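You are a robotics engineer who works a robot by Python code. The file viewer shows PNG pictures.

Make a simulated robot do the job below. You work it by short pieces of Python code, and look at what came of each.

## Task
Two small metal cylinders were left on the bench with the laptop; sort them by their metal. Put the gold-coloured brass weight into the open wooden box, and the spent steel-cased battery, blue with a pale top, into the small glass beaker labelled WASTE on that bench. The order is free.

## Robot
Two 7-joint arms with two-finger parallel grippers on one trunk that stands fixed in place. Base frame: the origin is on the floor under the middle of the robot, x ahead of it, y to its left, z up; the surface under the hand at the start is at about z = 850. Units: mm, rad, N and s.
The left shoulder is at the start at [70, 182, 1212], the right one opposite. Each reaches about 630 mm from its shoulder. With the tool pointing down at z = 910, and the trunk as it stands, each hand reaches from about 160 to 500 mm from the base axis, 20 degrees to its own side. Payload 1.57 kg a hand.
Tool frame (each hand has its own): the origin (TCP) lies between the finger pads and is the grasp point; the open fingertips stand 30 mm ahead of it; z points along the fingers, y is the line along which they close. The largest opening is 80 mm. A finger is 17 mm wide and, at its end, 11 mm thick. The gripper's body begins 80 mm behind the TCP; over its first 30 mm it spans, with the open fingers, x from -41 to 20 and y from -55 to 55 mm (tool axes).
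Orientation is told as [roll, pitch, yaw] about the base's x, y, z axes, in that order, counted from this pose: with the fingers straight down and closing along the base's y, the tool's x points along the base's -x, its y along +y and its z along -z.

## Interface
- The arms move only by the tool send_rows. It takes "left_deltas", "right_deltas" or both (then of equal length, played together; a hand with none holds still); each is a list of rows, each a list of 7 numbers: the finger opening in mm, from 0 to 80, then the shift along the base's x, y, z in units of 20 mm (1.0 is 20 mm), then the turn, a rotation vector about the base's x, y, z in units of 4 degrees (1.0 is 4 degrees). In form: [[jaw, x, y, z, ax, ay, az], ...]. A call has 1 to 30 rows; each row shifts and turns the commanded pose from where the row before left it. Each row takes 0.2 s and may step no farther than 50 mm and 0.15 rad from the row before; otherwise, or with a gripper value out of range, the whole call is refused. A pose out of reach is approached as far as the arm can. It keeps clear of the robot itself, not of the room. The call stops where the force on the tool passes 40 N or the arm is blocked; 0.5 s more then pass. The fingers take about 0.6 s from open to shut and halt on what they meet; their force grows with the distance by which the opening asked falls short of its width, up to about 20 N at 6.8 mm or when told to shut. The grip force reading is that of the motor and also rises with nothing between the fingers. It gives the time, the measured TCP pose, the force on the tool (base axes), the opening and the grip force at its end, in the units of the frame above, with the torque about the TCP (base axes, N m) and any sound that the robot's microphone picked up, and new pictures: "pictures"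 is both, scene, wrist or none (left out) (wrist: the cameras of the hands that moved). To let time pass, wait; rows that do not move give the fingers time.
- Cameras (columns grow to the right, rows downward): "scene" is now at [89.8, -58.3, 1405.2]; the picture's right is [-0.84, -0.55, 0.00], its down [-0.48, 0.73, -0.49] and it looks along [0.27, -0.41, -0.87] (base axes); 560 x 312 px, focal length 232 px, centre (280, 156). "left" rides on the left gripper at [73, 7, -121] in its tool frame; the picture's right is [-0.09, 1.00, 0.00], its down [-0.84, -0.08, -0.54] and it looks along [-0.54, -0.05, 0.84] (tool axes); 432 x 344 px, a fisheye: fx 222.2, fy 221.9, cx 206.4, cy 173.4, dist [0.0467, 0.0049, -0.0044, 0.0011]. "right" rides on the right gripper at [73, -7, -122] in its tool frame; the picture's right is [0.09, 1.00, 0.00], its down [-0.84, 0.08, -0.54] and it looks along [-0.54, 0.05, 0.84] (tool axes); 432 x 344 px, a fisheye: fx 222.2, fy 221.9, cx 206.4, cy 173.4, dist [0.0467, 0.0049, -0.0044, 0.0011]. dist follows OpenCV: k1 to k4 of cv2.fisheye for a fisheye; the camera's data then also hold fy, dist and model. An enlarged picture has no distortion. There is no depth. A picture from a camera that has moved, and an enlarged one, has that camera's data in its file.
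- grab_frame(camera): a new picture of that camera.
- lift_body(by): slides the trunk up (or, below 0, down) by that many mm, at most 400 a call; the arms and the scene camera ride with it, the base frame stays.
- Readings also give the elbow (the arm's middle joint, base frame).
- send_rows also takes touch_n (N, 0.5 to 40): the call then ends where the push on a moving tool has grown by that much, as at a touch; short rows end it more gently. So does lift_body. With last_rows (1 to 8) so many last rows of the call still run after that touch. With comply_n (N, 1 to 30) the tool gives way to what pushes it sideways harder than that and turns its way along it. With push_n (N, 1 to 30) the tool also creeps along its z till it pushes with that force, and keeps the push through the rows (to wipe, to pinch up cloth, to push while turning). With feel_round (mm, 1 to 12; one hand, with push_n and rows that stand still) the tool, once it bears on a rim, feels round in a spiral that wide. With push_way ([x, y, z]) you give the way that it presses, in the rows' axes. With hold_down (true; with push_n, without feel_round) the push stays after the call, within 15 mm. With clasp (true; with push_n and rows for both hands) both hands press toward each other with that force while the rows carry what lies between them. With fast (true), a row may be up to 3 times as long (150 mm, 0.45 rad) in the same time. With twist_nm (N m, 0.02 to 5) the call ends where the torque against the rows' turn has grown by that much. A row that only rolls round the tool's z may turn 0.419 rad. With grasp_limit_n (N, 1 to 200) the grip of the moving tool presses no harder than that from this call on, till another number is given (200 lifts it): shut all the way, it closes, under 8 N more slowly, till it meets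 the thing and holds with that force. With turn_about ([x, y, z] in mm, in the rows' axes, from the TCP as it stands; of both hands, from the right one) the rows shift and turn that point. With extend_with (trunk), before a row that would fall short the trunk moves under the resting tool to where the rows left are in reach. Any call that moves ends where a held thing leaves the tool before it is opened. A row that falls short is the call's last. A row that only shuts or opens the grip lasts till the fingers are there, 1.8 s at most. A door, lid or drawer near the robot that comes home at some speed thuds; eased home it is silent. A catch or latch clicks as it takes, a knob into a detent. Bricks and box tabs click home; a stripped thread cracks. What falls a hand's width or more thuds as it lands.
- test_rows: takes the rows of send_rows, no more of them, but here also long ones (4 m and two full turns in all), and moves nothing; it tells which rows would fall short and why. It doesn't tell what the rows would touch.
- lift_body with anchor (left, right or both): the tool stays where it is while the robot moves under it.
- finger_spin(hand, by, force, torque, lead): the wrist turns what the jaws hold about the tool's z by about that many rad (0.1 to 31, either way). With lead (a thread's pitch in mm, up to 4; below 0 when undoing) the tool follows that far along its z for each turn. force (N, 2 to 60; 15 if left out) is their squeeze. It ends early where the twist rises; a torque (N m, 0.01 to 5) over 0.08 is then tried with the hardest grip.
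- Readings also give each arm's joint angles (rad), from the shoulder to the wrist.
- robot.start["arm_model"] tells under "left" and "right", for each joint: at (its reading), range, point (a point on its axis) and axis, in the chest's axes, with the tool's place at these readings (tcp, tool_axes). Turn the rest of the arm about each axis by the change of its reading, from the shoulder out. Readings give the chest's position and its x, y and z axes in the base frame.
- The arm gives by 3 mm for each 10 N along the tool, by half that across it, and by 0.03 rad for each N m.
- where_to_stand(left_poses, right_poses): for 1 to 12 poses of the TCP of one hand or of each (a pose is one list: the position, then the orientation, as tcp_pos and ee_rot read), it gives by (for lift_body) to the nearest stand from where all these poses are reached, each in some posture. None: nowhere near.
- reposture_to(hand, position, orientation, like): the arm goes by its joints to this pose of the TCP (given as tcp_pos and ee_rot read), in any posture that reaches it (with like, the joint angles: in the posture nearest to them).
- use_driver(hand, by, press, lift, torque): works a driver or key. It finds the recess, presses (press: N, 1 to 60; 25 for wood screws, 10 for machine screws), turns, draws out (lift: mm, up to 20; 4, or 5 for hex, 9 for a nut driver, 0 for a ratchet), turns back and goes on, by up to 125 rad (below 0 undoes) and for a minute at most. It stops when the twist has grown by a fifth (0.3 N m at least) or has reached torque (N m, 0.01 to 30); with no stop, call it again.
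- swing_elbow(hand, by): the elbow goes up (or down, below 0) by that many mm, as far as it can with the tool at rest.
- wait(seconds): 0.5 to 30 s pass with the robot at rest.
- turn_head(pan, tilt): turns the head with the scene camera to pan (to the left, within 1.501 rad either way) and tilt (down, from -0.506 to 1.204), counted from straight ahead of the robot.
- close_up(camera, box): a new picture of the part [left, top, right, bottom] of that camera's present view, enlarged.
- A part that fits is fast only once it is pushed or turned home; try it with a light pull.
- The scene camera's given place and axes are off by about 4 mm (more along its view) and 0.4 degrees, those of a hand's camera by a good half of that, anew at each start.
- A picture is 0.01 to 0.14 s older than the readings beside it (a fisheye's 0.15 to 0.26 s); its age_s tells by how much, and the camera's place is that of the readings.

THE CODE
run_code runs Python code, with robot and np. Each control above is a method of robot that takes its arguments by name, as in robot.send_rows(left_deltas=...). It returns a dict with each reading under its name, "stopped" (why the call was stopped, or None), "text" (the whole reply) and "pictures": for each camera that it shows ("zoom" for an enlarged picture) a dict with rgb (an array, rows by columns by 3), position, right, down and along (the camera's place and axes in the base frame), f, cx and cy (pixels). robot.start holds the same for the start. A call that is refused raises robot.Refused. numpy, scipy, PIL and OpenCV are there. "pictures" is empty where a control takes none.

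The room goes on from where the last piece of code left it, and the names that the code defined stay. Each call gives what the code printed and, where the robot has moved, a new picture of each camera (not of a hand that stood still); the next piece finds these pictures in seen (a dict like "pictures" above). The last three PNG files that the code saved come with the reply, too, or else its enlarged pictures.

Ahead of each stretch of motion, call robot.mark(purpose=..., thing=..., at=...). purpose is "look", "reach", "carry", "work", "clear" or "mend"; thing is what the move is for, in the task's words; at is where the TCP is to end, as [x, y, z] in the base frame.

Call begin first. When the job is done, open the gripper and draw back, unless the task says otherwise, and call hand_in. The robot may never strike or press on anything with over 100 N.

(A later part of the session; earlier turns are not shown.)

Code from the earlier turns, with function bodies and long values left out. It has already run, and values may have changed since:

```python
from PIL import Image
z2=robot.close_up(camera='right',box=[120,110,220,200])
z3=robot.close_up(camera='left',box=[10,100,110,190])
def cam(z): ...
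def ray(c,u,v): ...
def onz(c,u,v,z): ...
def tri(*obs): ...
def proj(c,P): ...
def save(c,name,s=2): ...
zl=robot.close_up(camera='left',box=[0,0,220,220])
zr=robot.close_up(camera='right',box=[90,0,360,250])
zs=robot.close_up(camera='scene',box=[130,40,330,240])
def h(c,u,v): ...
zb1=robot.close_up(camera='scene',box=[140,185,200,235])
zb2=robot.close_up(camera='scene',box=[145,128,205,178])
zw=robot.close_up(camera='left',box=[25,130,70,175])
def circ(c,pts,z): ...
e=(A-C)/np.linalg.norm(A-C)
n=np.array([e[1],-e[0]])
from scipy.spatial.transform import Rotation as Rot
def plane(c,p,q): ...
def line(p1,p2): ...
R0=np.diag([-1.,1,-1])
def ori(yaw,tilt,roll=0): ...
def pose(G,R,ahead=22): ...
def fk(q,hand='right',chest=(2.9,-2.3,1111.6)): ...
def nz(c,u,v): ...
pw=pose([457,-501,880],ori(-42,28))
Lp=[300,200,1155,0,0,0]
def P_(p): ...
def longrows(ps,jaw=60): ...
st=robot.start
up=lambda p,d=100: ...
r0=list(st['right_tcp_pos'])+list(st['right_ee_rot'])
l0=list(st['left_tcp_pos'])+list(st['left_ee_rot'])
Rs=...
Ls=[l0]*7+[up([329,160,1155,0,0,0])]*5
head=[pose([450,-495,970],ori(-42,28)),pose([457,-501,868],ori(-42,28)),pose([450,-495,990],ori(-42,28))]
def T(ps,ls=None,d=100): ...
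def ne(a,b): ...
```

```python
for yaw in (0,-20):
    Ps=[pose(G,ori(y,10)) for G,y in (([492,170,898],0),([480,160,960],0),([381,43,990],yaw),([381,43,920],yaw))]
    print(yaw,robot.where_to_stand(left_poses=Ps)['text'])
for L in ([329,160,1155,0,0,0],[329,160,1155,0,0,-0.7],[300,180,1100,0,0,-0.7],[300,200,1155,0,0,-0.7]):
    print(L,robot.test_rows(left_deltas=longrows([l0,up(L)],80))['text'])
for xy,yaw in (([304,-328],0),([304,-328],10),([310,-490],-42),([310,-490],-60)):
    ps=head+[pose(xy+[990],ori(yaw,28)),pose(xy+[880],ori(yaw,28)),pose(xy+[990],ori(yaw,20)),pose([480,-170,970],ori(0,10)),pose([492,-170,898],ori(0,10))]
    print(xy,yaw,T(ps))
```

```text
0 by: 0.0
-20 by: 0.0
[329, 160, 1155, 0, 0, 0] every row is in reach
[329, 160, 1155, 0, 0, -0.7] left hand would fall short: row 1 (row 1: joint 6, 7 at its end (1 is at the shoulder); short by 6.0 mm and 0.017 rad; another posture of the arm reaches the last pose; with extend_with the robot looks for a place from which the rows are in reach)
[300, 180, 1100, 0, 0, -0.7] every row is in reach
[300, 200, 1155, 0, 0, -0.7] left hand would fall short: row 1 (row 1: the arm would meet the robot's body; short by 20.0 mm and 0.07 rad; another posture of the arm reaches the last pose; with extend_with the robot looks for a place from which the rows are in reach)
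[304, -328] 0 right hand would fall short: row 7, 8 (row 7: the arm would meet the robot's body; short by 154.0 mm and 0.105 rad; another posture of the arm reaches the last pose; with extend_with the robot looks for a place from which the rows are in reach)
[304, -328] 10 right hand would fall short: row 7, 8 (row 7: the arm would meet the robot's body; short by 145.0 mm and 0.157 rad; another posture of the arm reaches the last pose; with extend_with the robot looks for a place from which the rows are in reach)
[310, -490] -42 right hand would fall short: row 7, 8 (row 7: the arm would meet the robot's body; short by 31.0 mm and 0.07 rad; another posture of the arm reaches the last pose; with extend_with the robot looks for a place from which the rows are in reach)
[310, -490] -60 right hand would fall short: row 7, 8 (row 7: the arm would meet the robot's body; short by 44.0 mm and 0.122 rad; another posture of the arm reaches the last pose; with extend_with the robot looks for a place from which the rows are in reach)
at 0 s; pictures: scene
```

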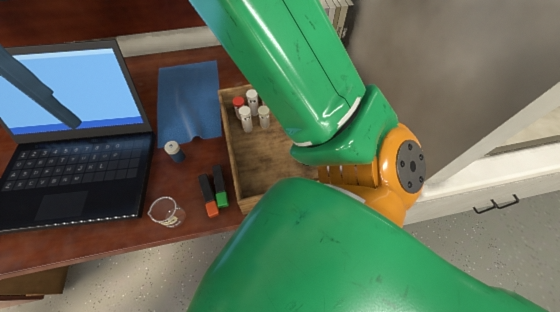

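```python
from scipy.interpolate import PchipInterpolator
cur=robot.start
def now(hand='right'): return list(cur[hand+'_tcp_pos'])+list(cur[hand+'_ee_rot'])
def path(ps,jaw,jaw0=None,v=35,w=0.11,N=None,start=None,hand='right'):
    ps=[start or now(hand)]+list(ps)
    p0,Ra=P_(ps[0])
    X=np.array([np.r_[P_(p)[0],(P_(p)[1]*Ra.inv()).as_rotvec()] for p in ps])
    d=np.diff(X,axis=0);L=np.maximum(np.maximum(np.linalg.norm(d[:,:3],axis=1)/v,np.linalg.norm(d[:,3:],axis=1)/w),1e-3)
    s=np.r_[0,np.cumsum(L)];f=PchipInterpolator(s,X)
    N=N or int(min(30,max(3,np.ceil(s[-1])+2)))
    sp=np.minimum(1,np.minimum(np.arange(N)+1,N-np.arange(N))/3.);u=np.r_[0,np.cumsum(sp)]/sp.sum()*s[-1]
    Y=f(np.minimum(u,s[-1]));rows=[]
    for i in range(N):
        dR=Rot.from_rotvec(Y[i+1,3:])*Rot.from_rotvec(Y[i,3:]).inv()
        rows.append([float(jaw)]+list((Y[i+1,:3]-Y[i,:3])/20)+list(np.degrees(dR.as_rotvec())/4))
    return rows
def go(**k):
    global cur
    cur=robot.send_rows(**k);print(cur['text']);return cur
pre=pose([452,-496,962],ori(-42,28))
robot.mark(purpose='reach',thing='brass weight',at=[float(x) for x in pre[:3]])
cur=robot.lift_body(by=-100);print(cur['text'])
rr=path([pre],60,v=28);ll=path([[329,160,1155,0,0,0]],80,N=len(rr),hand='left')
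t=robot.test_rows(right_deltas=rr,left_deltas=ll)['text'];print(t)
if 'every row' in t: go(right_deltas=rr,left_deltas=ll)
```

```text
time: 1.8
left_tcp_pos: [329.1, -20.0, 1155.8]
left_ee_rot: [0.0, 0.0, 0.003]
left_contact_force: [-0.5, -0.5, -0.3]
left_moment: [0.06, 0.0, -0.01]
left_width: 80.0
left_grasp_force: 0.1
left_joint angles: [2.407, -0.194, -1.728, 0.658, -0.785, 2.007, -2.173]
left_elbow: [212.5, 115.4, 1266.9]
right_tcp_pos: [261.6, -373.3, 1132.7]
right_ee_rot: [-0.002, -0.001, 0.0]
right_contact_force: [0.4, 0.0, -0.9]
right_moment: [0.01, 0.01, 0.01]
right_width: 80.0
right_grasp_force: 0.1
right_joint angles: [2.286, -0.075, 1.34, 1.377, 0.88, 1.916, 1.627]
right_elbow: [233.4, -187.5, 1260.3]
trunk travel left (down, up): [-750.0, 190.0]
chest position: [2.2, -0.5, 1113.2]
chest axes: [[1.0, 0.0, -0.002], [0.0, 1.0, 0.0019], [0.002, -0.0019, 1.0]]
head pan, tilt: [-0.993, 1.051]
every row is in reach
time: 5.5
left_tcp_pos: [328.4, 161.3, 1153.3]
left_ee_rot: [0.0, 0.0, 0.003]
left_contact_force: [-0.3, 0.1, 0.8]
left_moment: [-0.01, -0.02, 0.0]
left_width: 80.0
left_grasp_force: 0.0
left_joint angles: [2.553, 0.552, -1.915, 1.326, -0.815, 1.967, -2.356]
left_elbow: [184.9, 276.3, 1272.3]
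right_tcp_pos: [445.2, -488.0, 981.2]
right_ee_rot: [0.0, -0.49, -0.732]
right_contact_force: [0.2, 0.0, 1.2]
right_moment: [0.0, 0.01, 0.03]
right_width: 60.0
right_grasp_force: 0.1
right_joint angles: [1.799, 0.175, 1.649, 1.033, 1.553, 1.15, 2.623]
right_elbow: [276.7, -240.1, 1157.0]
left joints allow a turn about the tool's z of: [0.349, -5.585]
right joints allow a turn about the tool's z of: [0.349, -5.585]
trunk travel left (down, up): [-750.0, 190.0]
chest position: [3.6, -0.5, 1111.8]
chest axes: [[1.0, 0.0, -0.0027], [0.0, 1.0, 0.0008], [0.0027, -0.0008, 1.0]]
head pan, tilt: [-0.993, 1.051]
at 5 s; pictures: scene, right, left
```

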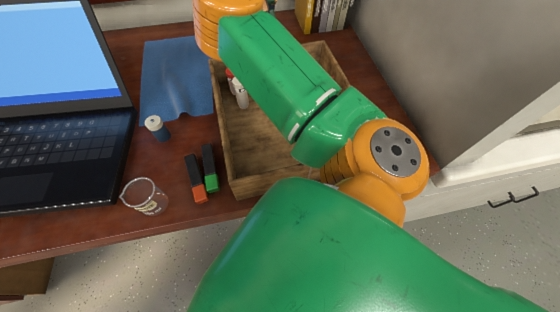

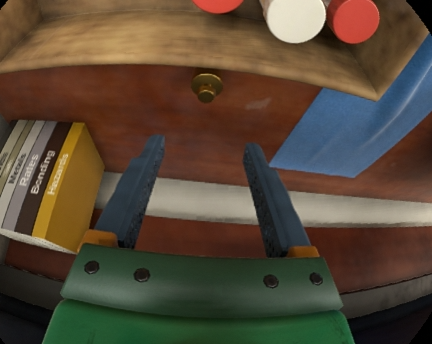

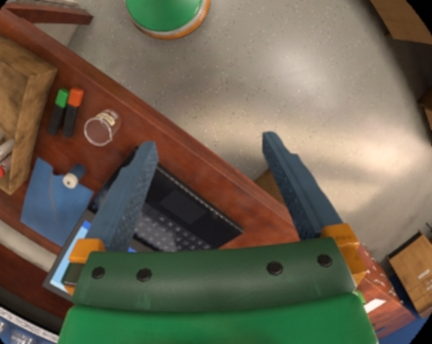

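```python
S1=dict(seen)
w3=robot.close_up(camera='right',box=[171,50,243,122])
l3=robot.close_up(camera='left',box=[0,100,130,230])
s3=robot.close_up(camera='scene',box=[110,100,230,220])
save(w3,'a.png');save(l3,'b.png');save(s3,'c.png')
print(cam(w3)['position'],proj(w3,[457,-501,874])*2)
```

```text
[ 350.2 -412.3 1052.4] [442.71433117 441.57527085]
at 5 s; pictures: a.png, b.png, c.png
```

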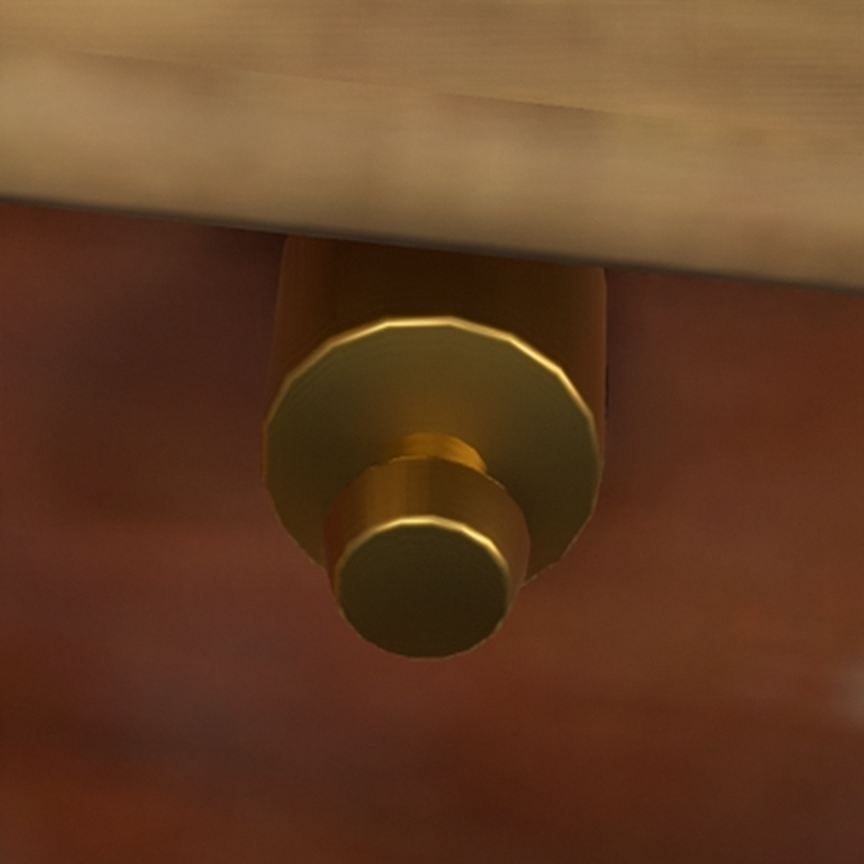

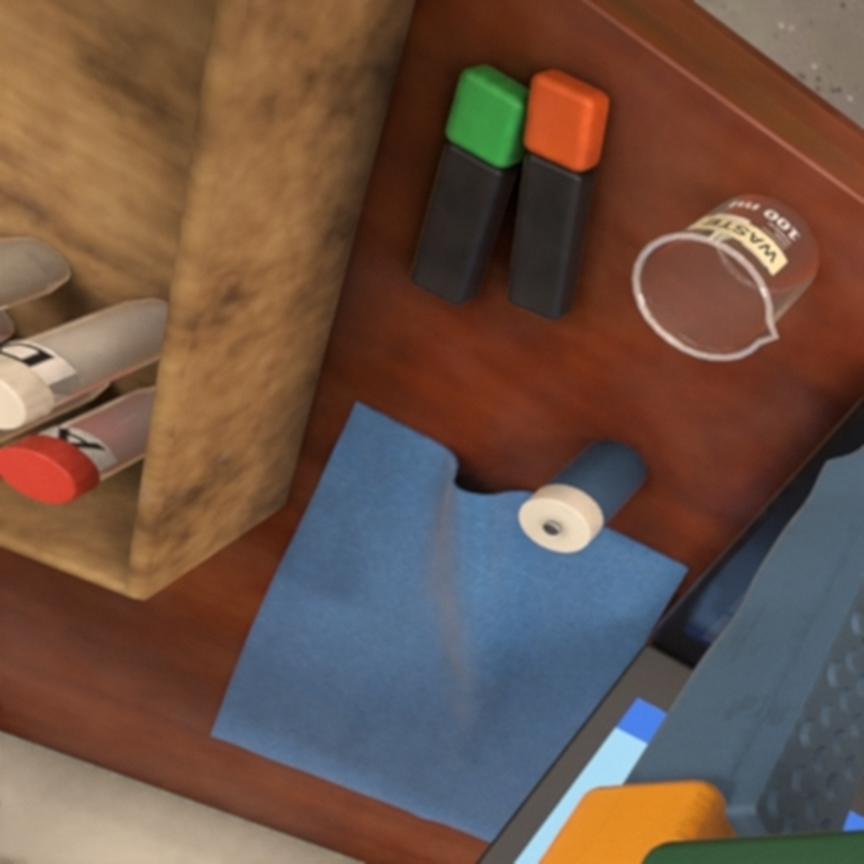

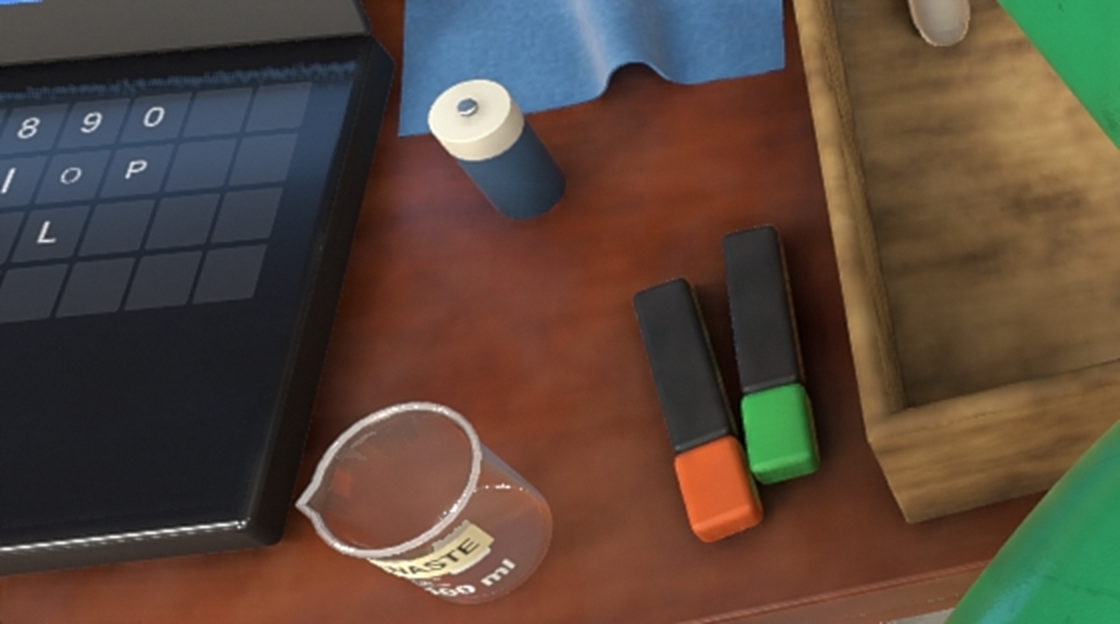

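```python
for z in (870,874,878,882):
    print(z,circ(w3,[(261,455),(290,372),(385,318),(455,319),(570,374),(605,450),(578,535),(282,527)],z))
for z in (886,890,894,898):
    print('knob',z,circ(w3,[(334,590),(360,538),(420,516),(485,535),(512,590),(485,637),(425,659),(360,637)],z))
print('knob tri',tri(h(w3,423,589),h(zw,415,453)))
R1=S1['right']
print('vialB',tri((R1,297,17),(z2,290,208),(z3,235,211)),'vialA',tri((R1,356,20),(z2,351,241),(z3,296,227)))
print('A',tri((R1,378,100),h(zr,338,642),h(zl,538,752),h(l3,141,600)))
for u,v in ((0,200),(430,247),(864,290)):
    p=onz(w3,u/2,v/2,928);print(p.round(1),(p[:2]-[457,-501])@n)
print('bat nub',tri(h(l3,551,528),h(s3,466,105),h(zb2,507,218)))
print('spout',tri(h(l3,778,337),h(s3,297,505),h(zb1,281,358)))
print('cloth',tri(h(l3,688,568),h(s3,399,136),h(zb2,343,254)),tri(h(l3,357,402),h(s3,784,68),h(zs,533,300)))
l4=robot.close_up(camera='left',box=[0,130,70,344])
s4=robot.close_up(camera='scene',box=[180,0,330,110])
save(l4,'a.png');save(s4,'b.png');save(R1,'c.png',3)
```

```text
870 (array([ 461.2, -505.7]), np.float64(32.5), array([-0. ,  0.1,  0. , -0.3,  0.2,  0.2, -0.2,  0.1]))
874 (array([ 458.8, -503.6]), np.float64(31.8), array([-0. ,  0.1,  0. , -0.3,  0.2,  0.2, -0.2,  0.1]))
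878 (array([ 456.4, -501.6]), np.float64(31.1), array([-0. ,  0.1,  0. , -0.3,  0.2,  0.2, -0.2,  0.1]))
882 (array([ 453.9, -499.5]), np.float64(30.4), array([-0. ,  0.1,  0. , -0.3,  0.2,  0.2, -0.2,  0.1]))
knob 886 (array([ 461.5, -506. ]), np.float64(16.3), array([ 0. , -0.2, -0. ,  0.2,  0. , -0.3,  0.1,  0.1]))
knob 890 (array([ 458.8, -503.8]), np.float64(15.9), array([ 0. , -0.2, -0. ,  0.2,  0. , -0.3,  0.1,  0.1]))
knob 894 (array([ 456.1, -501.5]), np.float64(15.5), array([ 0. , -0.2, -0. ,  0.2,  0. , -0.2,  0.1,  0.1]))
knob 898 (array([ 453.4, -499.3]), np.float64(15.1), array([ 0. , -0.2, -0. ,  0.2,  0. , -0.2,  0.1,  0.1]))
knob tri (array([ 459.1, -504.3,  887.3]), [1.3, 1.3])
vialB (array([ 407.4, -404.1,  933.3]), [1.3, 1.3, 2.4]) vialA (array([ 429.6, -370.3,  922.8]), [1.4, 1.8, 2.8])
A (array([ 497.8, -366.6,  930.1]), [1.7, 2.4, 2.0, 1.0])
[ 396.6 -485.4  928. ] -55.20649585838685
[ 413.5 -466.7  928. ] -55.19522588579402
[ 430.8 -447.4  928. ] -55.465615844668
bat nub (array([ 490.3, -169.1,  909.1]), [2.1, 1.3, 0.8])
spout (array([397.8, -19.1, 917.7]), [2.4, 1.5, 0.9])
cloth (array([ 562.7, -156. ,  849.7]), [1.5, 1.4, 0.3]) (array([ 439.3, -285.5,  850.4]), [1.1, 0.9, 0.4])
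at 5 s; pictures: a.png, b.png, c.png
```

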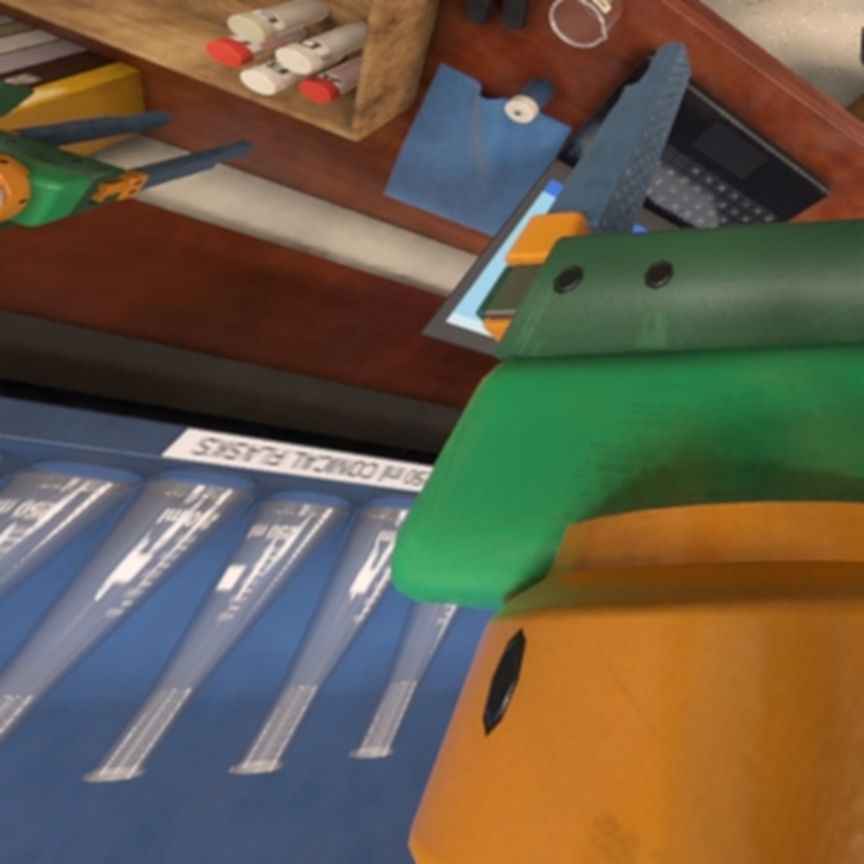

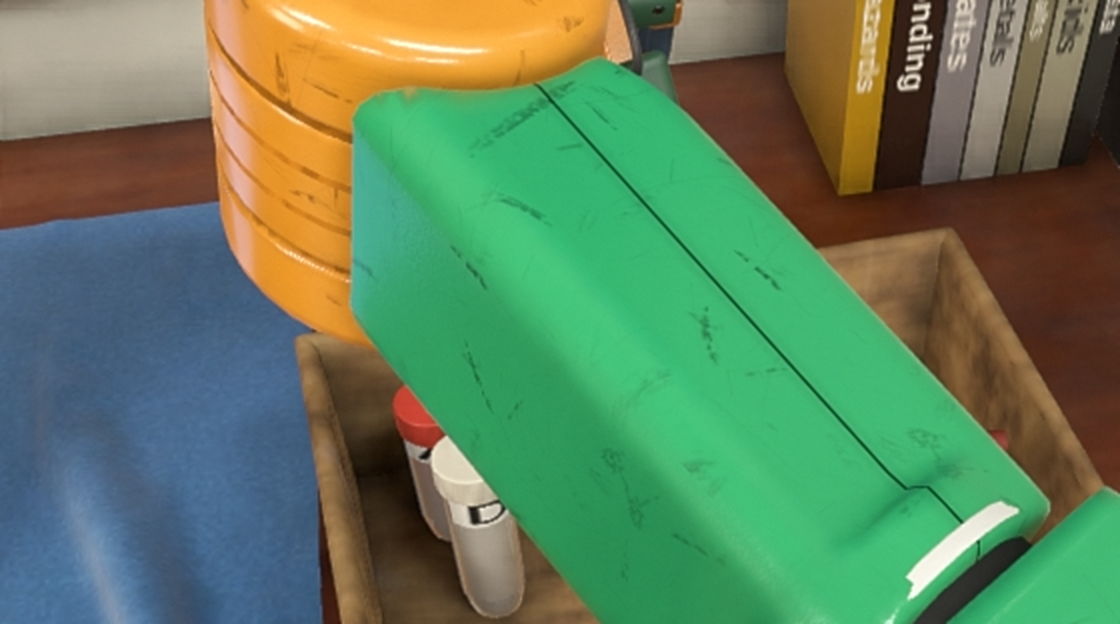

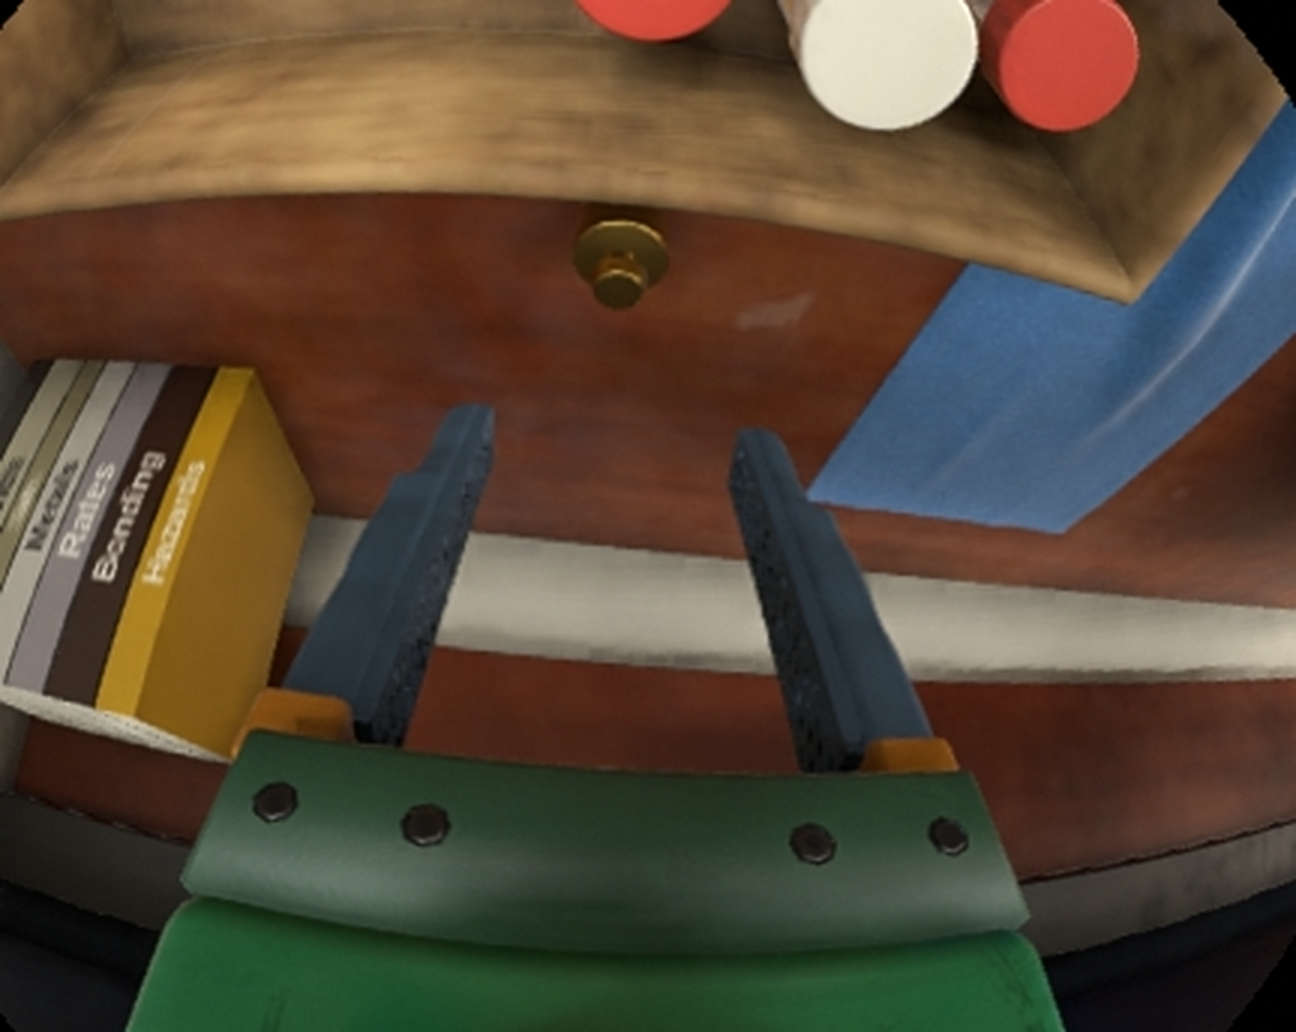

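```python
print(proj(S1['left'],cam(w3)['position']))
l5=robot.close_up(camera='left',box=[0,170,90,260])
print(proj(l5,cam(w3)['position'])*2)
save(l5,'a.png')
l6=robot.close_up(camera='left',box=[0,140,204,344])
print(proj(l6,cam(w3)['position'])*2)
save(l6,'b.png')
```

```text
[-61.22485857 174.76158869]
[-926.41357543  138.21448025]
[ 0.19391886 78.61657797]
at 5 s; pictures: a.png, b.png
```

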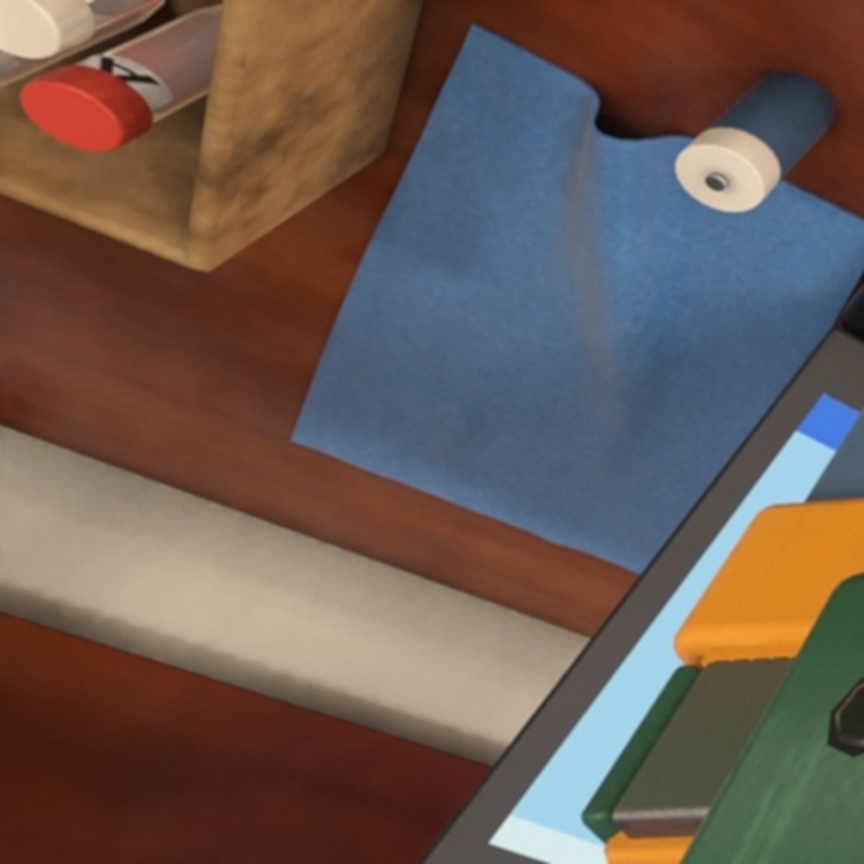

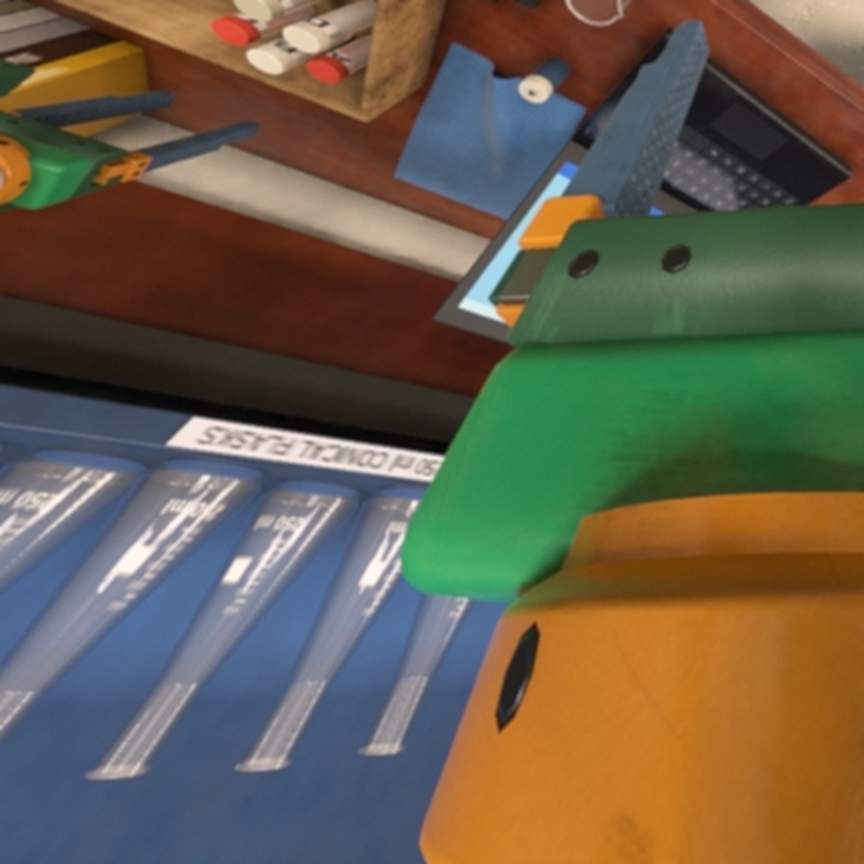

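```python
def tool(p,v): return np.array(p[:3])+(P_(p)[1].as_matrix()@R0)@np.array(v,float)
for v in ([6,-30,30],[6,30,30]): print(proj(R1,tool(now(),v))*3)
gw=pose([457,-502,869],ori(-42,28))
robot.mark(purpose='reach',thing='brass weight',at=[float(x) for x in gw[:3]])
rr=path([pose([457,-502,905],ori(-42,28)),gw],52,v=14)
t=robot.test_rows(right_deltas=rr)['text'];print(t)
if 'every row' in t: go(right_deltas=rr)
```

```text
[501.06466517 413.62796738]
[741.85988354 433.92655958]
every row is in reach
time: 8.3
left_tcp_pos: [328.8, 161.6, 1153.5]
left_ee_rot: [0.0, 0.0, 0.003]
left_contact_force: [0.6, -0.5, -0.4]
left_moment: [-0.02, -0.02, 0.0]
left_width: 80.0
left_grasp_force: 0.0
left_joint angles: [2.552, 0.552, -1.916, 1.323, -0.817, 1.969, -2.36]
left_elbow: [185.2, 278.0, 1271.4]
right_tcp_pos: [449.1, -494.7, 887.1]
right_ee_rot: [0.0, -0.49, -0.732]
right_contact_force: [0.2, -1.1, 0.7]
right_moment: [0.01, 0.0, 0.03]
right_width: 51.7
right_grasp_force: 0.1
right_joint angles: [1.576, 0.227, 1.799, 0.976, 1.695, 0.953, 2.581]
right_elbow: [279.2, -252.7, 1106.1]
right joints allow a turn about the tool's z of: [0.349, -5.934]
trunk travel left (down, up): [-750.0, 190.0]
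chest position: [3.7, -0.6, 1111.8]
chest axes: [[1.0, 0.0, -0.0028], [0.0, 1.0, 0.0009], [0.0028, -0.0009, 1.0]]
head pan, tilt: [-0.993, 1.051]
at 8 s; pictures: scene, right
```

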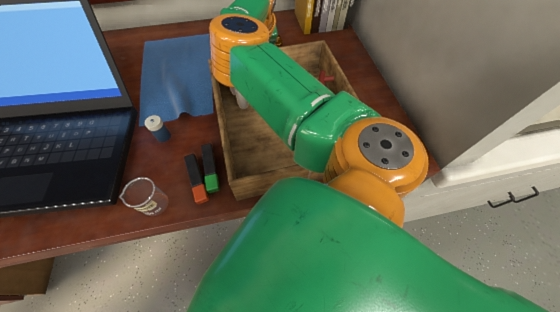

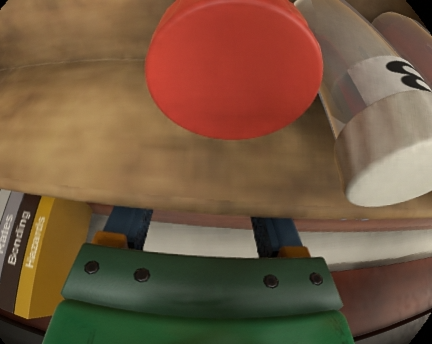

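```python
pp=[445.2,-488.0,981.2,0,-0.49,-0.732]
for s in (0,10,20,30): print(s,proj(l6,tool(pp,[73,-7+s,-122]))*2)
def TT(ps): return robot.test_rows(right_deltas=longrows([now()]+ps))['text']
obs={'black':[190.5,-352.6,960],'red':[230.4,-441.9,960],'D':[386,-345,933],'E':[352,-382,922],'C':[376,-431,921]}
for xy,yaw in (([330,-305],0),([330,-305],-8),([330,-305],-15),([335,-295],-5),([335,-295],0),([320,-485],-70),([320,-485],-80)):
    pl=pose(xy+[878],ori(yaw,28));M=P_(pl)[1].as_matrix()@R0
    ps=[pose([455,-500,990],ori(-42,28)),pose(xy+[990],ori(yaw,28)),pl,pose(xy+[980],ori(yaw,22)),pose([480,-170,970],ori(0,10)),pose([490,-169,898],ori(0,10)),pose([470,-150,990],ori(0,10)),pose([381,-43,990],ori(15,10)),pose([381,-43,920],ori(15,10))]
    print(xy,yaw,{k:((np.array(o)-pl[:3])@M).round().tolist() for k,o in obs.items()},'\n   ',TT(ps)[:220])
```

```text
0 [-4.91362761 79.82342051]
10 [15.76169896 86.68262724]
20 [35.93901521 93.37661503]
30 [55.63610048 99.91128231]
[330, -305] 0 {'black': [85.0, -48.0, -116.0], 'red': [49.0, -137.0, -97.0], 'D': [-75.0, -40.0, -0.0], 'E': [-40.0, -77.0, -7.0], 'C': [-61.0, -126.0, 6.0]} 
    right hand would fall short: row 5, 6, 7, 8, 9 (row 5: the arm would meet the robot's body; short by 111.0 mm and 0.122 rad; another posture of the arm reaches the last pose; with extend_with the robot looks for a place 
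[330, -305] -8 {'black': [78.0, -67.0, -112.0], 'red': [32.0, -149.0, -88.0], 'D': [-80.0, -32.0, 2.0], 'E': [-49.0, -73.0, -2.0], 'C': [-76.0, -118.0, 14.0]} 
    right hand would fall short: row 5, 6, 7, 8, 9 (row 5: the arm would meet the robot's body; short by 120.0 mm and 0.157 rad; another posture of the arm reaches the last pose; with extend_with the robot looks for a place 
[330, -305] -15 {'black': [70.0, -82.0, -108.0], 'red': [15.0, -158.0, -79.0], 'D': [-83.0, -24.0, 4.0], 'E': [-57.0, -69.0, 2.0], 'C': [-88.0, -110.0, 20.0]} 
    right hand would fall short: row 5, 6, 7, 8, 9 (row 5: the arm would meet the robot's body; short by 130.0 mm and 0.227 rad; another posture of the arm reaches the last pose; with extend_with the robot looks for a place 
[335, -295] -5 {'black': [84.0, -70.0, -116.0], 'red': [42.0, -155.0, -93.0], 'D': [-75.0, -45.0, -1.0], 'E': [-42.0, -85.0, -5.0], 'C': [-67.0, -132.0, 9.0]} 
    right hand would fall short: row 5, 6, 7, 8, 9 (row 5: the arm would meet the robot's body; short by 145.0 mm and 0.157 rad; another posture of the arm reaches the last pose; with extend_with the robot looks for a place 
[335, -295] 0 {'black': [89.0, -58.0, -118.0], 'red': [54.0, -147.0, -100.0], 'D': [-71.0, -50.0, -3.0], 'E': [-36.0, -87.0, -9.0], 'C': [-56.0, -136.0, 3.0]} 
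    right hand would fall short: row 5, 6, 7, 8, 9 (row 5: the arm would meet the robot's body; short by 135.0 mm and 0.14 rad; another posture of the arm reaches the last pose; with extend_with the robot looks for a place f
[320, -485] -70 {'black': [110.0, -76.0, -130.0], 'red': [24.0, -69.0, -84.0], 'D': [70.0, 110.0, -78.0], 'E': [55.0, 65.0, -57.0], 'C': [8.0, 71.0, -31.0]} 
    right hand would fall short: row 5, 6, 7, 8, 9 (row 5: the arm would meet the robot's body; short by 56.0 mm and 0.192 rad; another posture of the arm reaches the last pose; with extend_with the robot looks for a place f
[320, -485] -80 {'black': [96.0, -105.0, -122.0], 'red': [13.0, -81.0, -78.0], 'D': [86.0, 89.0, -86.0], 'E': [64.0, 49.0, -62.0], 'C': [18.0, 65.0, -36.0]} 
    right hand would fall short: row 5, 7, 8, 9 (row 5: joint 2, 6 at its end (1 is at the shoulder); short by 91.0 mm and 0.367 rad; another posture of the arm reaches the last pose; with extend_with the robot looks for a p
at 8 s; pictures: scene
```

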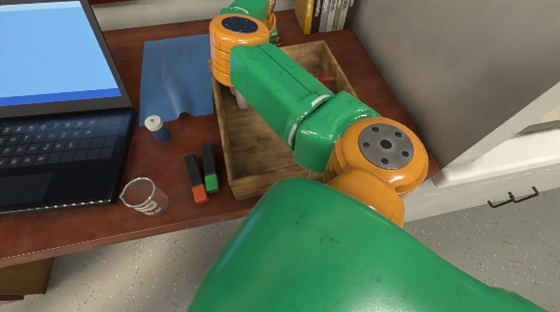

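```python
import time
t0=time.time()
tail=lambda tb:[pose([480,-170,970],ori(0,tb)),pose([490,-169,902],ori(0,tb)),pose([475,-155,990],ori(0,tb)),pose([381,-43,990],ori(20,tb)),pose([381,-43,925],ori(20,tb))]
for xy,yaw in (([330,-305],-8),([320,-485],-70),([300,-505],-20)):
    pl=pose(xy+[878],ori(yaw,28))
    for via in ([pose(xy+[1080],ori(yaw,10))],[pose(xy+[990],ori(yaw,20)),pose([450,-400,1000],ori(-25,15))],[pose(xy+[1030],ori(yaw,15)),pose([470,-300,1000],ori(-15,10))]):
        ps=[pose([455,-500,990],ori(-42,28)),pose(xy+[990],ori(yaw,28)),pl]+via+tail(10)
        print(xy,yaw,len(ps),TT(ps)[:170])
print(time.time()-t0)
for tl in (38,40,42,44):
    ps=[pose([480,-160,980],ori(-40,tl)),pose([490,-169,902],ori(-40,tl)),pose([480,-160,990],ori(-40,tl)),pose([381,-43,990],ori(-40,tl)),pose([381,-43,930],ori(-40,tl))]
    print('left',tl,robot.test_rows(left_deltas=longrows([now('left')]+ps))['text'][:200])
```

```text
[330, -305] -8 9 right hand would fall short: row 5, 6, 7, 8, 9 (row 5: the arm would meet the robot's body; short by 90.0 mm and 0.07 rad; another posture of the arm reaches the last pos
[330, -305] -8 10 right hand would fall short: row 6, 8, 9, 10 (row 6: the arm would meet the robot's body; short by 30.0 mm and 0.07 rad; another posture of the arm reaches the last pose;
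[330, -305] -8 10 right hand would fall short: row 6, 8, 9, 10 (row 6: the arm would meet the robot's body; short by 21.0 mm and 0.035 rad; another posture of the arm reaches the last pose
[320, -485] -70 9 right hand would fall short: row 4, 5, 7, 8, 9 (row 4: joint 7 at its end (1 is at the shoulder); short by 7.0 mm and 0.017 rad; another posture of the arm reaches the la
[320, -485] -70 10 right hand would fall short: row 8, 9, 10 (row 8: joint 2, 6 at its end (1 is at the shoulder); short by 33.0 mm and 0.0 rad; another posture of the arm reaches the last 
[320, -485] -70 10 right hand would fall short: row 8, 9, 10 (row 8: joint 2, 6 at its end (1 is at the shoulder); short by 33.0 mm and 0.0 rad; another posture of the arm reaches the last 
[300, -505] -20 9 right hand would fall short: row 7, 8, 9 (row 7: the arm would meet the robot's body; short by 68.0 mm and 0.0 rad; another posture of the arm reaches the last pose; with
[300, -505] -20 10 right hand would fall short: row 8, 9, 10 (row 8: joint 2, 6 at its end (1 is at the shoulder); short by 40.0 mm and 0.0 rad; another posture of the arm reaches the last 
[300, -505] -20 10 right hand would fall short: row 8, 9, 10 (row 8: joint 2, 6 at its end (1 is at the shoulder); short by 34.0 mm and 0.0 rad; another posture of the arm reaches the last 
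3.1149582862854004
left 38 every row is in reach
left 40 every row is in reach
left 42 every row is in reach
left 44 every row is in reach
at 8 s; pictures: scene
```

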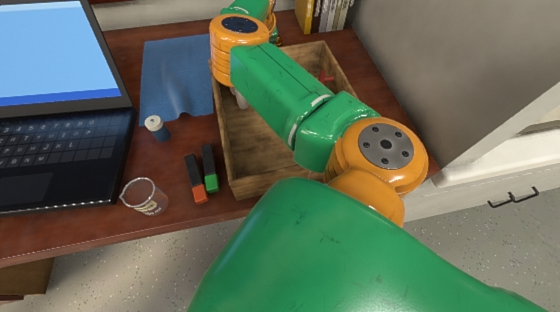

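```python
XY=[320,-491]
ps=[pose([457,-502,945],ori(-42,28)),pose([425,-499,982],ori(-46,28)),pose([345,-492,978],ori(-58,28)),pose(XY+[940],ori(-60,28)),pose(XY+[875],ori(-60,28))]
print(TT(ps))
robot.mark(purpose='reach',thing='brass weight',at=[float(x) for x in gw[:3]])
go(right_deltas=[[0,0,0,0,0,0,0]]);
```

```text
every row is in reach
time: 9.3
left_tcp_pos: [328.8, 161.6, 1153.5]
left_ee_rot: [0.0, 0.0, 0.003]
left_contact_force: [-0.3, -0.3, -0.2]
left_mean force: [-0.19, 0.07, -0.12]
left_moment: [0.04, 0.0, -0.01]
left_width: 80.0
left_grasp_force: 0.1
left_joint angles: [2.552, 0.552, -1.915, 1.323, -0.817, 1.969, -2.36]
left_elbow: [185.2, 278.0, 1271.4]
right_tcp_pos: [449.5, -495.0, 887.6]
right_ee_rot: [0.0, -0.486, -0.73]
right_contact_force: [-0.2, -0.2, -0.3]
right_mean force: [0.16, -0.01, 0.16]
right_moment: [-0.01, 0.0, -0.01]
right_width: 0.1
right_grasp_force: 14.6
right_joint angles: [1.576, 0.232, 1.796, 0.963, 1.689, 0.958, 2.59]
right_elbow: [279.4, -254.6, 1108.2]
right joints allow a turn about the tool's z of: [0.349, -5.934]
trunk travel left (down, up): [-750.0, 190.0]
chest position: [3.7, -0.7, 1111.8]
chest axes: [[1.0, 0.0, -0.0028], [0.0, 1.0, 0.001], [0.0028, -0.001, 1.0]]
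head pan, tilt: [-0.993, 1.051]
at 9 s; pictures: scene, right
```

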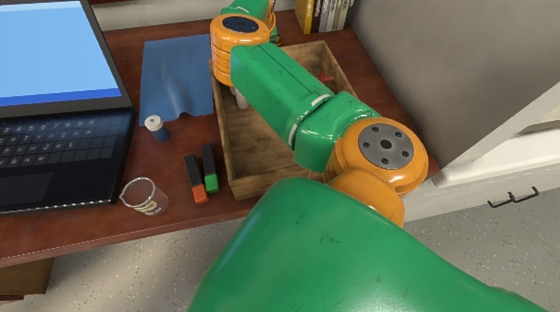

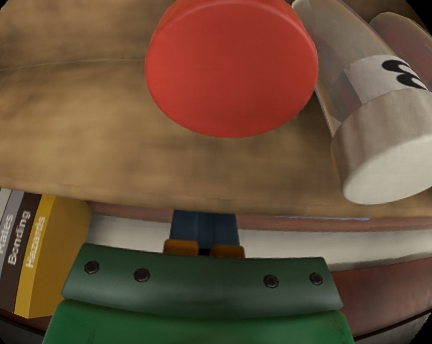

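```python
a=robot.close_up(camera='scene',box=[235,0,335,70])
b=robot.close_up(camera='left',box=[0,140,204,344])
c=robot.close_up(camera='right',box=[150,170,260,280])
save(a,'a.png');save(c,'c.png')
Image.fromarray(cam(b)['rgb']).crop((0,0,216,130)).resize((1080,650),Image.LANCZOS).save('b.png')
print(proj(b,[457,-502,880])*5,proj(a,[457,-502,880])*2)
for v in ([0,30,30],[0,30,0],[0,30,-30],[0,-30,30],[8,30,30],[-8,30,30]): print(v,proj(l6,tool(pp,v))*2)
```

```text
[715.06337221 195.00442464] [308.58454725 480.17582622]
[0, 30, 30] [242.62422347 126.93357819]
[0, 30, 0] [210.98370121 135.32132668]
[0, 30, -30] [174.39011373 145.02210866]
[0, -30, 30] [171.68840315 101.68540957]
[8, 30, 30] [246.46881146 120.96436105]
[-8, 30, 30] [238.77778982 132.90566095]
at 9 s; pictures: a.png, c.png, b.png
```

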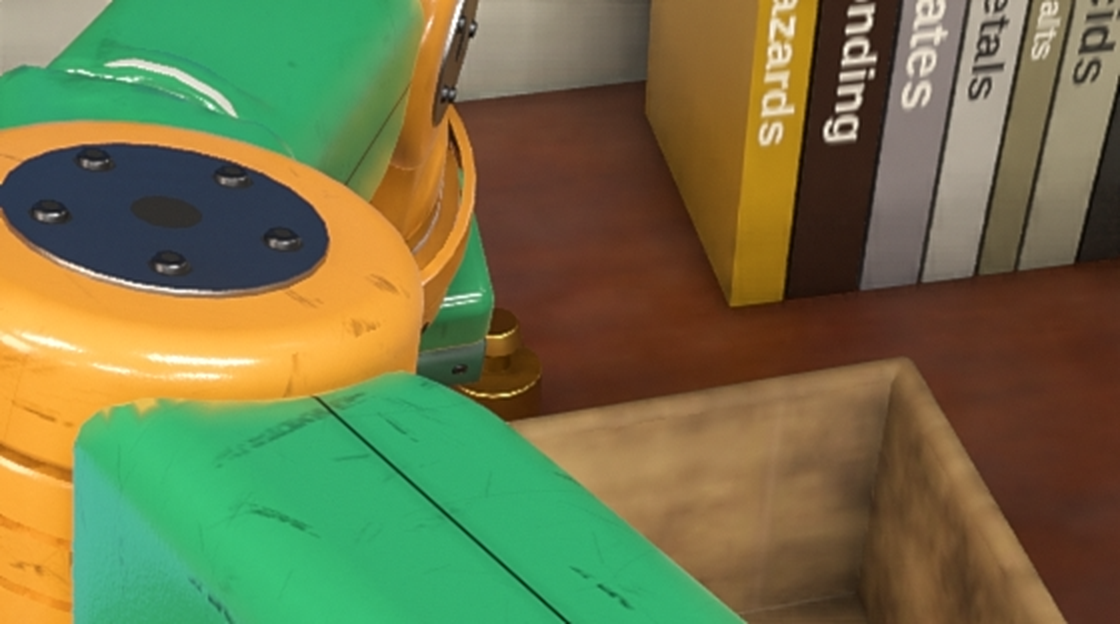

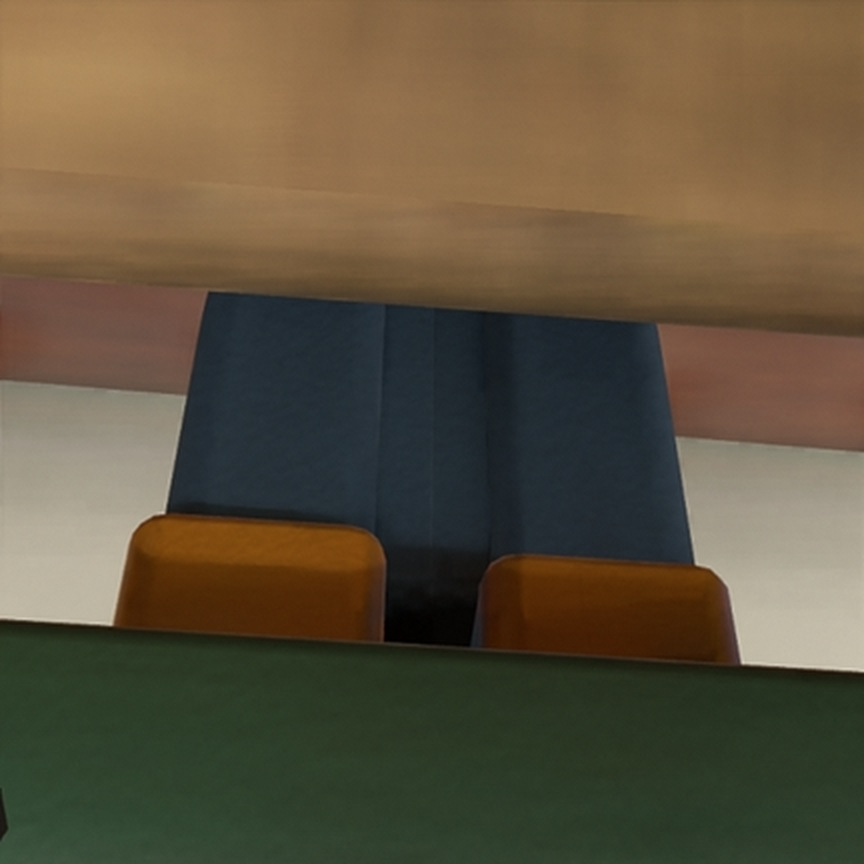

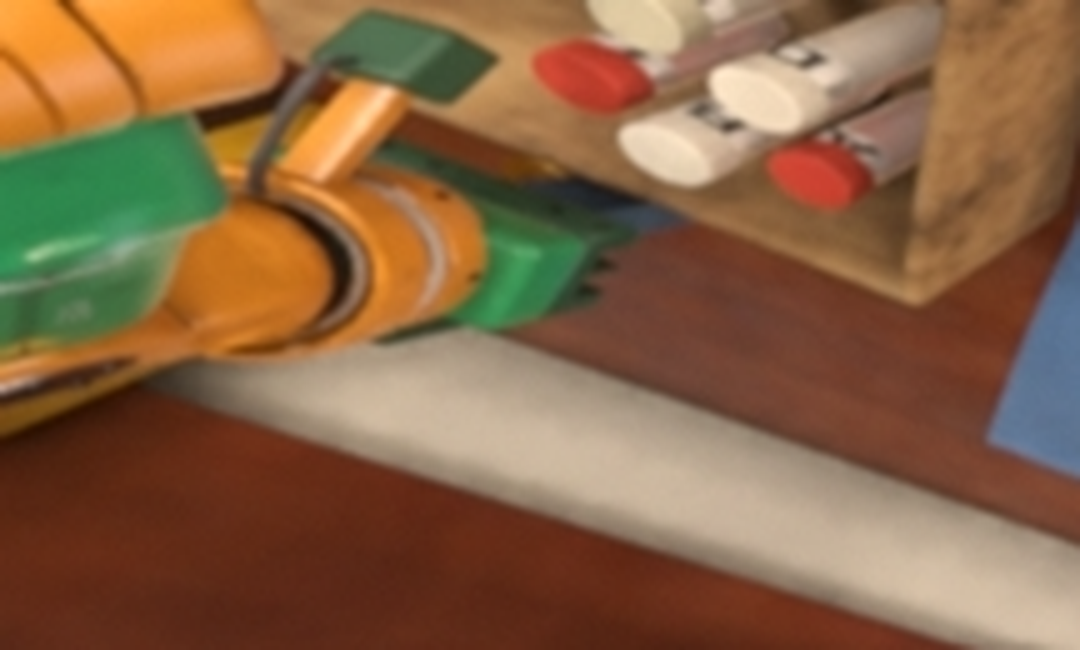

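```python
a2=robot.close_up(camera='scene',box=[250,15,310,65])
p=onz(a,495/2,372/2,877);print(p,(p[:2]-[457,-501])@n,(p[:2]-[457,-501])@e)
p=onz(a,496/2,319/2,893);print(p)
f1=robot.close_up(camera='left',box=[250,120,340,210])
f2=robot.close_up(camera='left',box=[95,130,185,220])
save(a2,'a.png');save(f1,'b.png');save(f2,'c.png')
Lp=now('left')
for v in ([8.5,40,30],[-8.5,40,30],[0,40,22],[0,40,0],[8.5,40,0],[-8.5,40,0]): print(v,proj(f1,tool(Lp,v))*2, proj(f2,tool(Lp,np.array(v)*[1,-1,1]))*2)
```

```text
[ 440.24907517 -583.7178497   877.        ] 43.2522784786193 -72.47121185208728
[ 442.08694657 -587.296998    893.        ]
[8.5, 40, 30] [ 74.73582335 171.13183762] [583.57270055 131.52789979]
[-8.5, 40, 30] [ 68.10306313 336.55062412] [624.91198747 301.19835239]
[0, 40, 22] [ 89.15043296 293.5149238 ] [586.65151128 260.97814659]
[0, 40, 0] [146.86979221 414.65567864] [528.13083572 397.54139291]
[8.5, 40, 0] [153.42508288 319.36632209] [500.63358445 300.69544558]
[-8.5, 40, 0] [140.7248466  503.98015601] [553.95267943 488.48651647]
at 9 s; pictures: a.png, b.png, c.png
```

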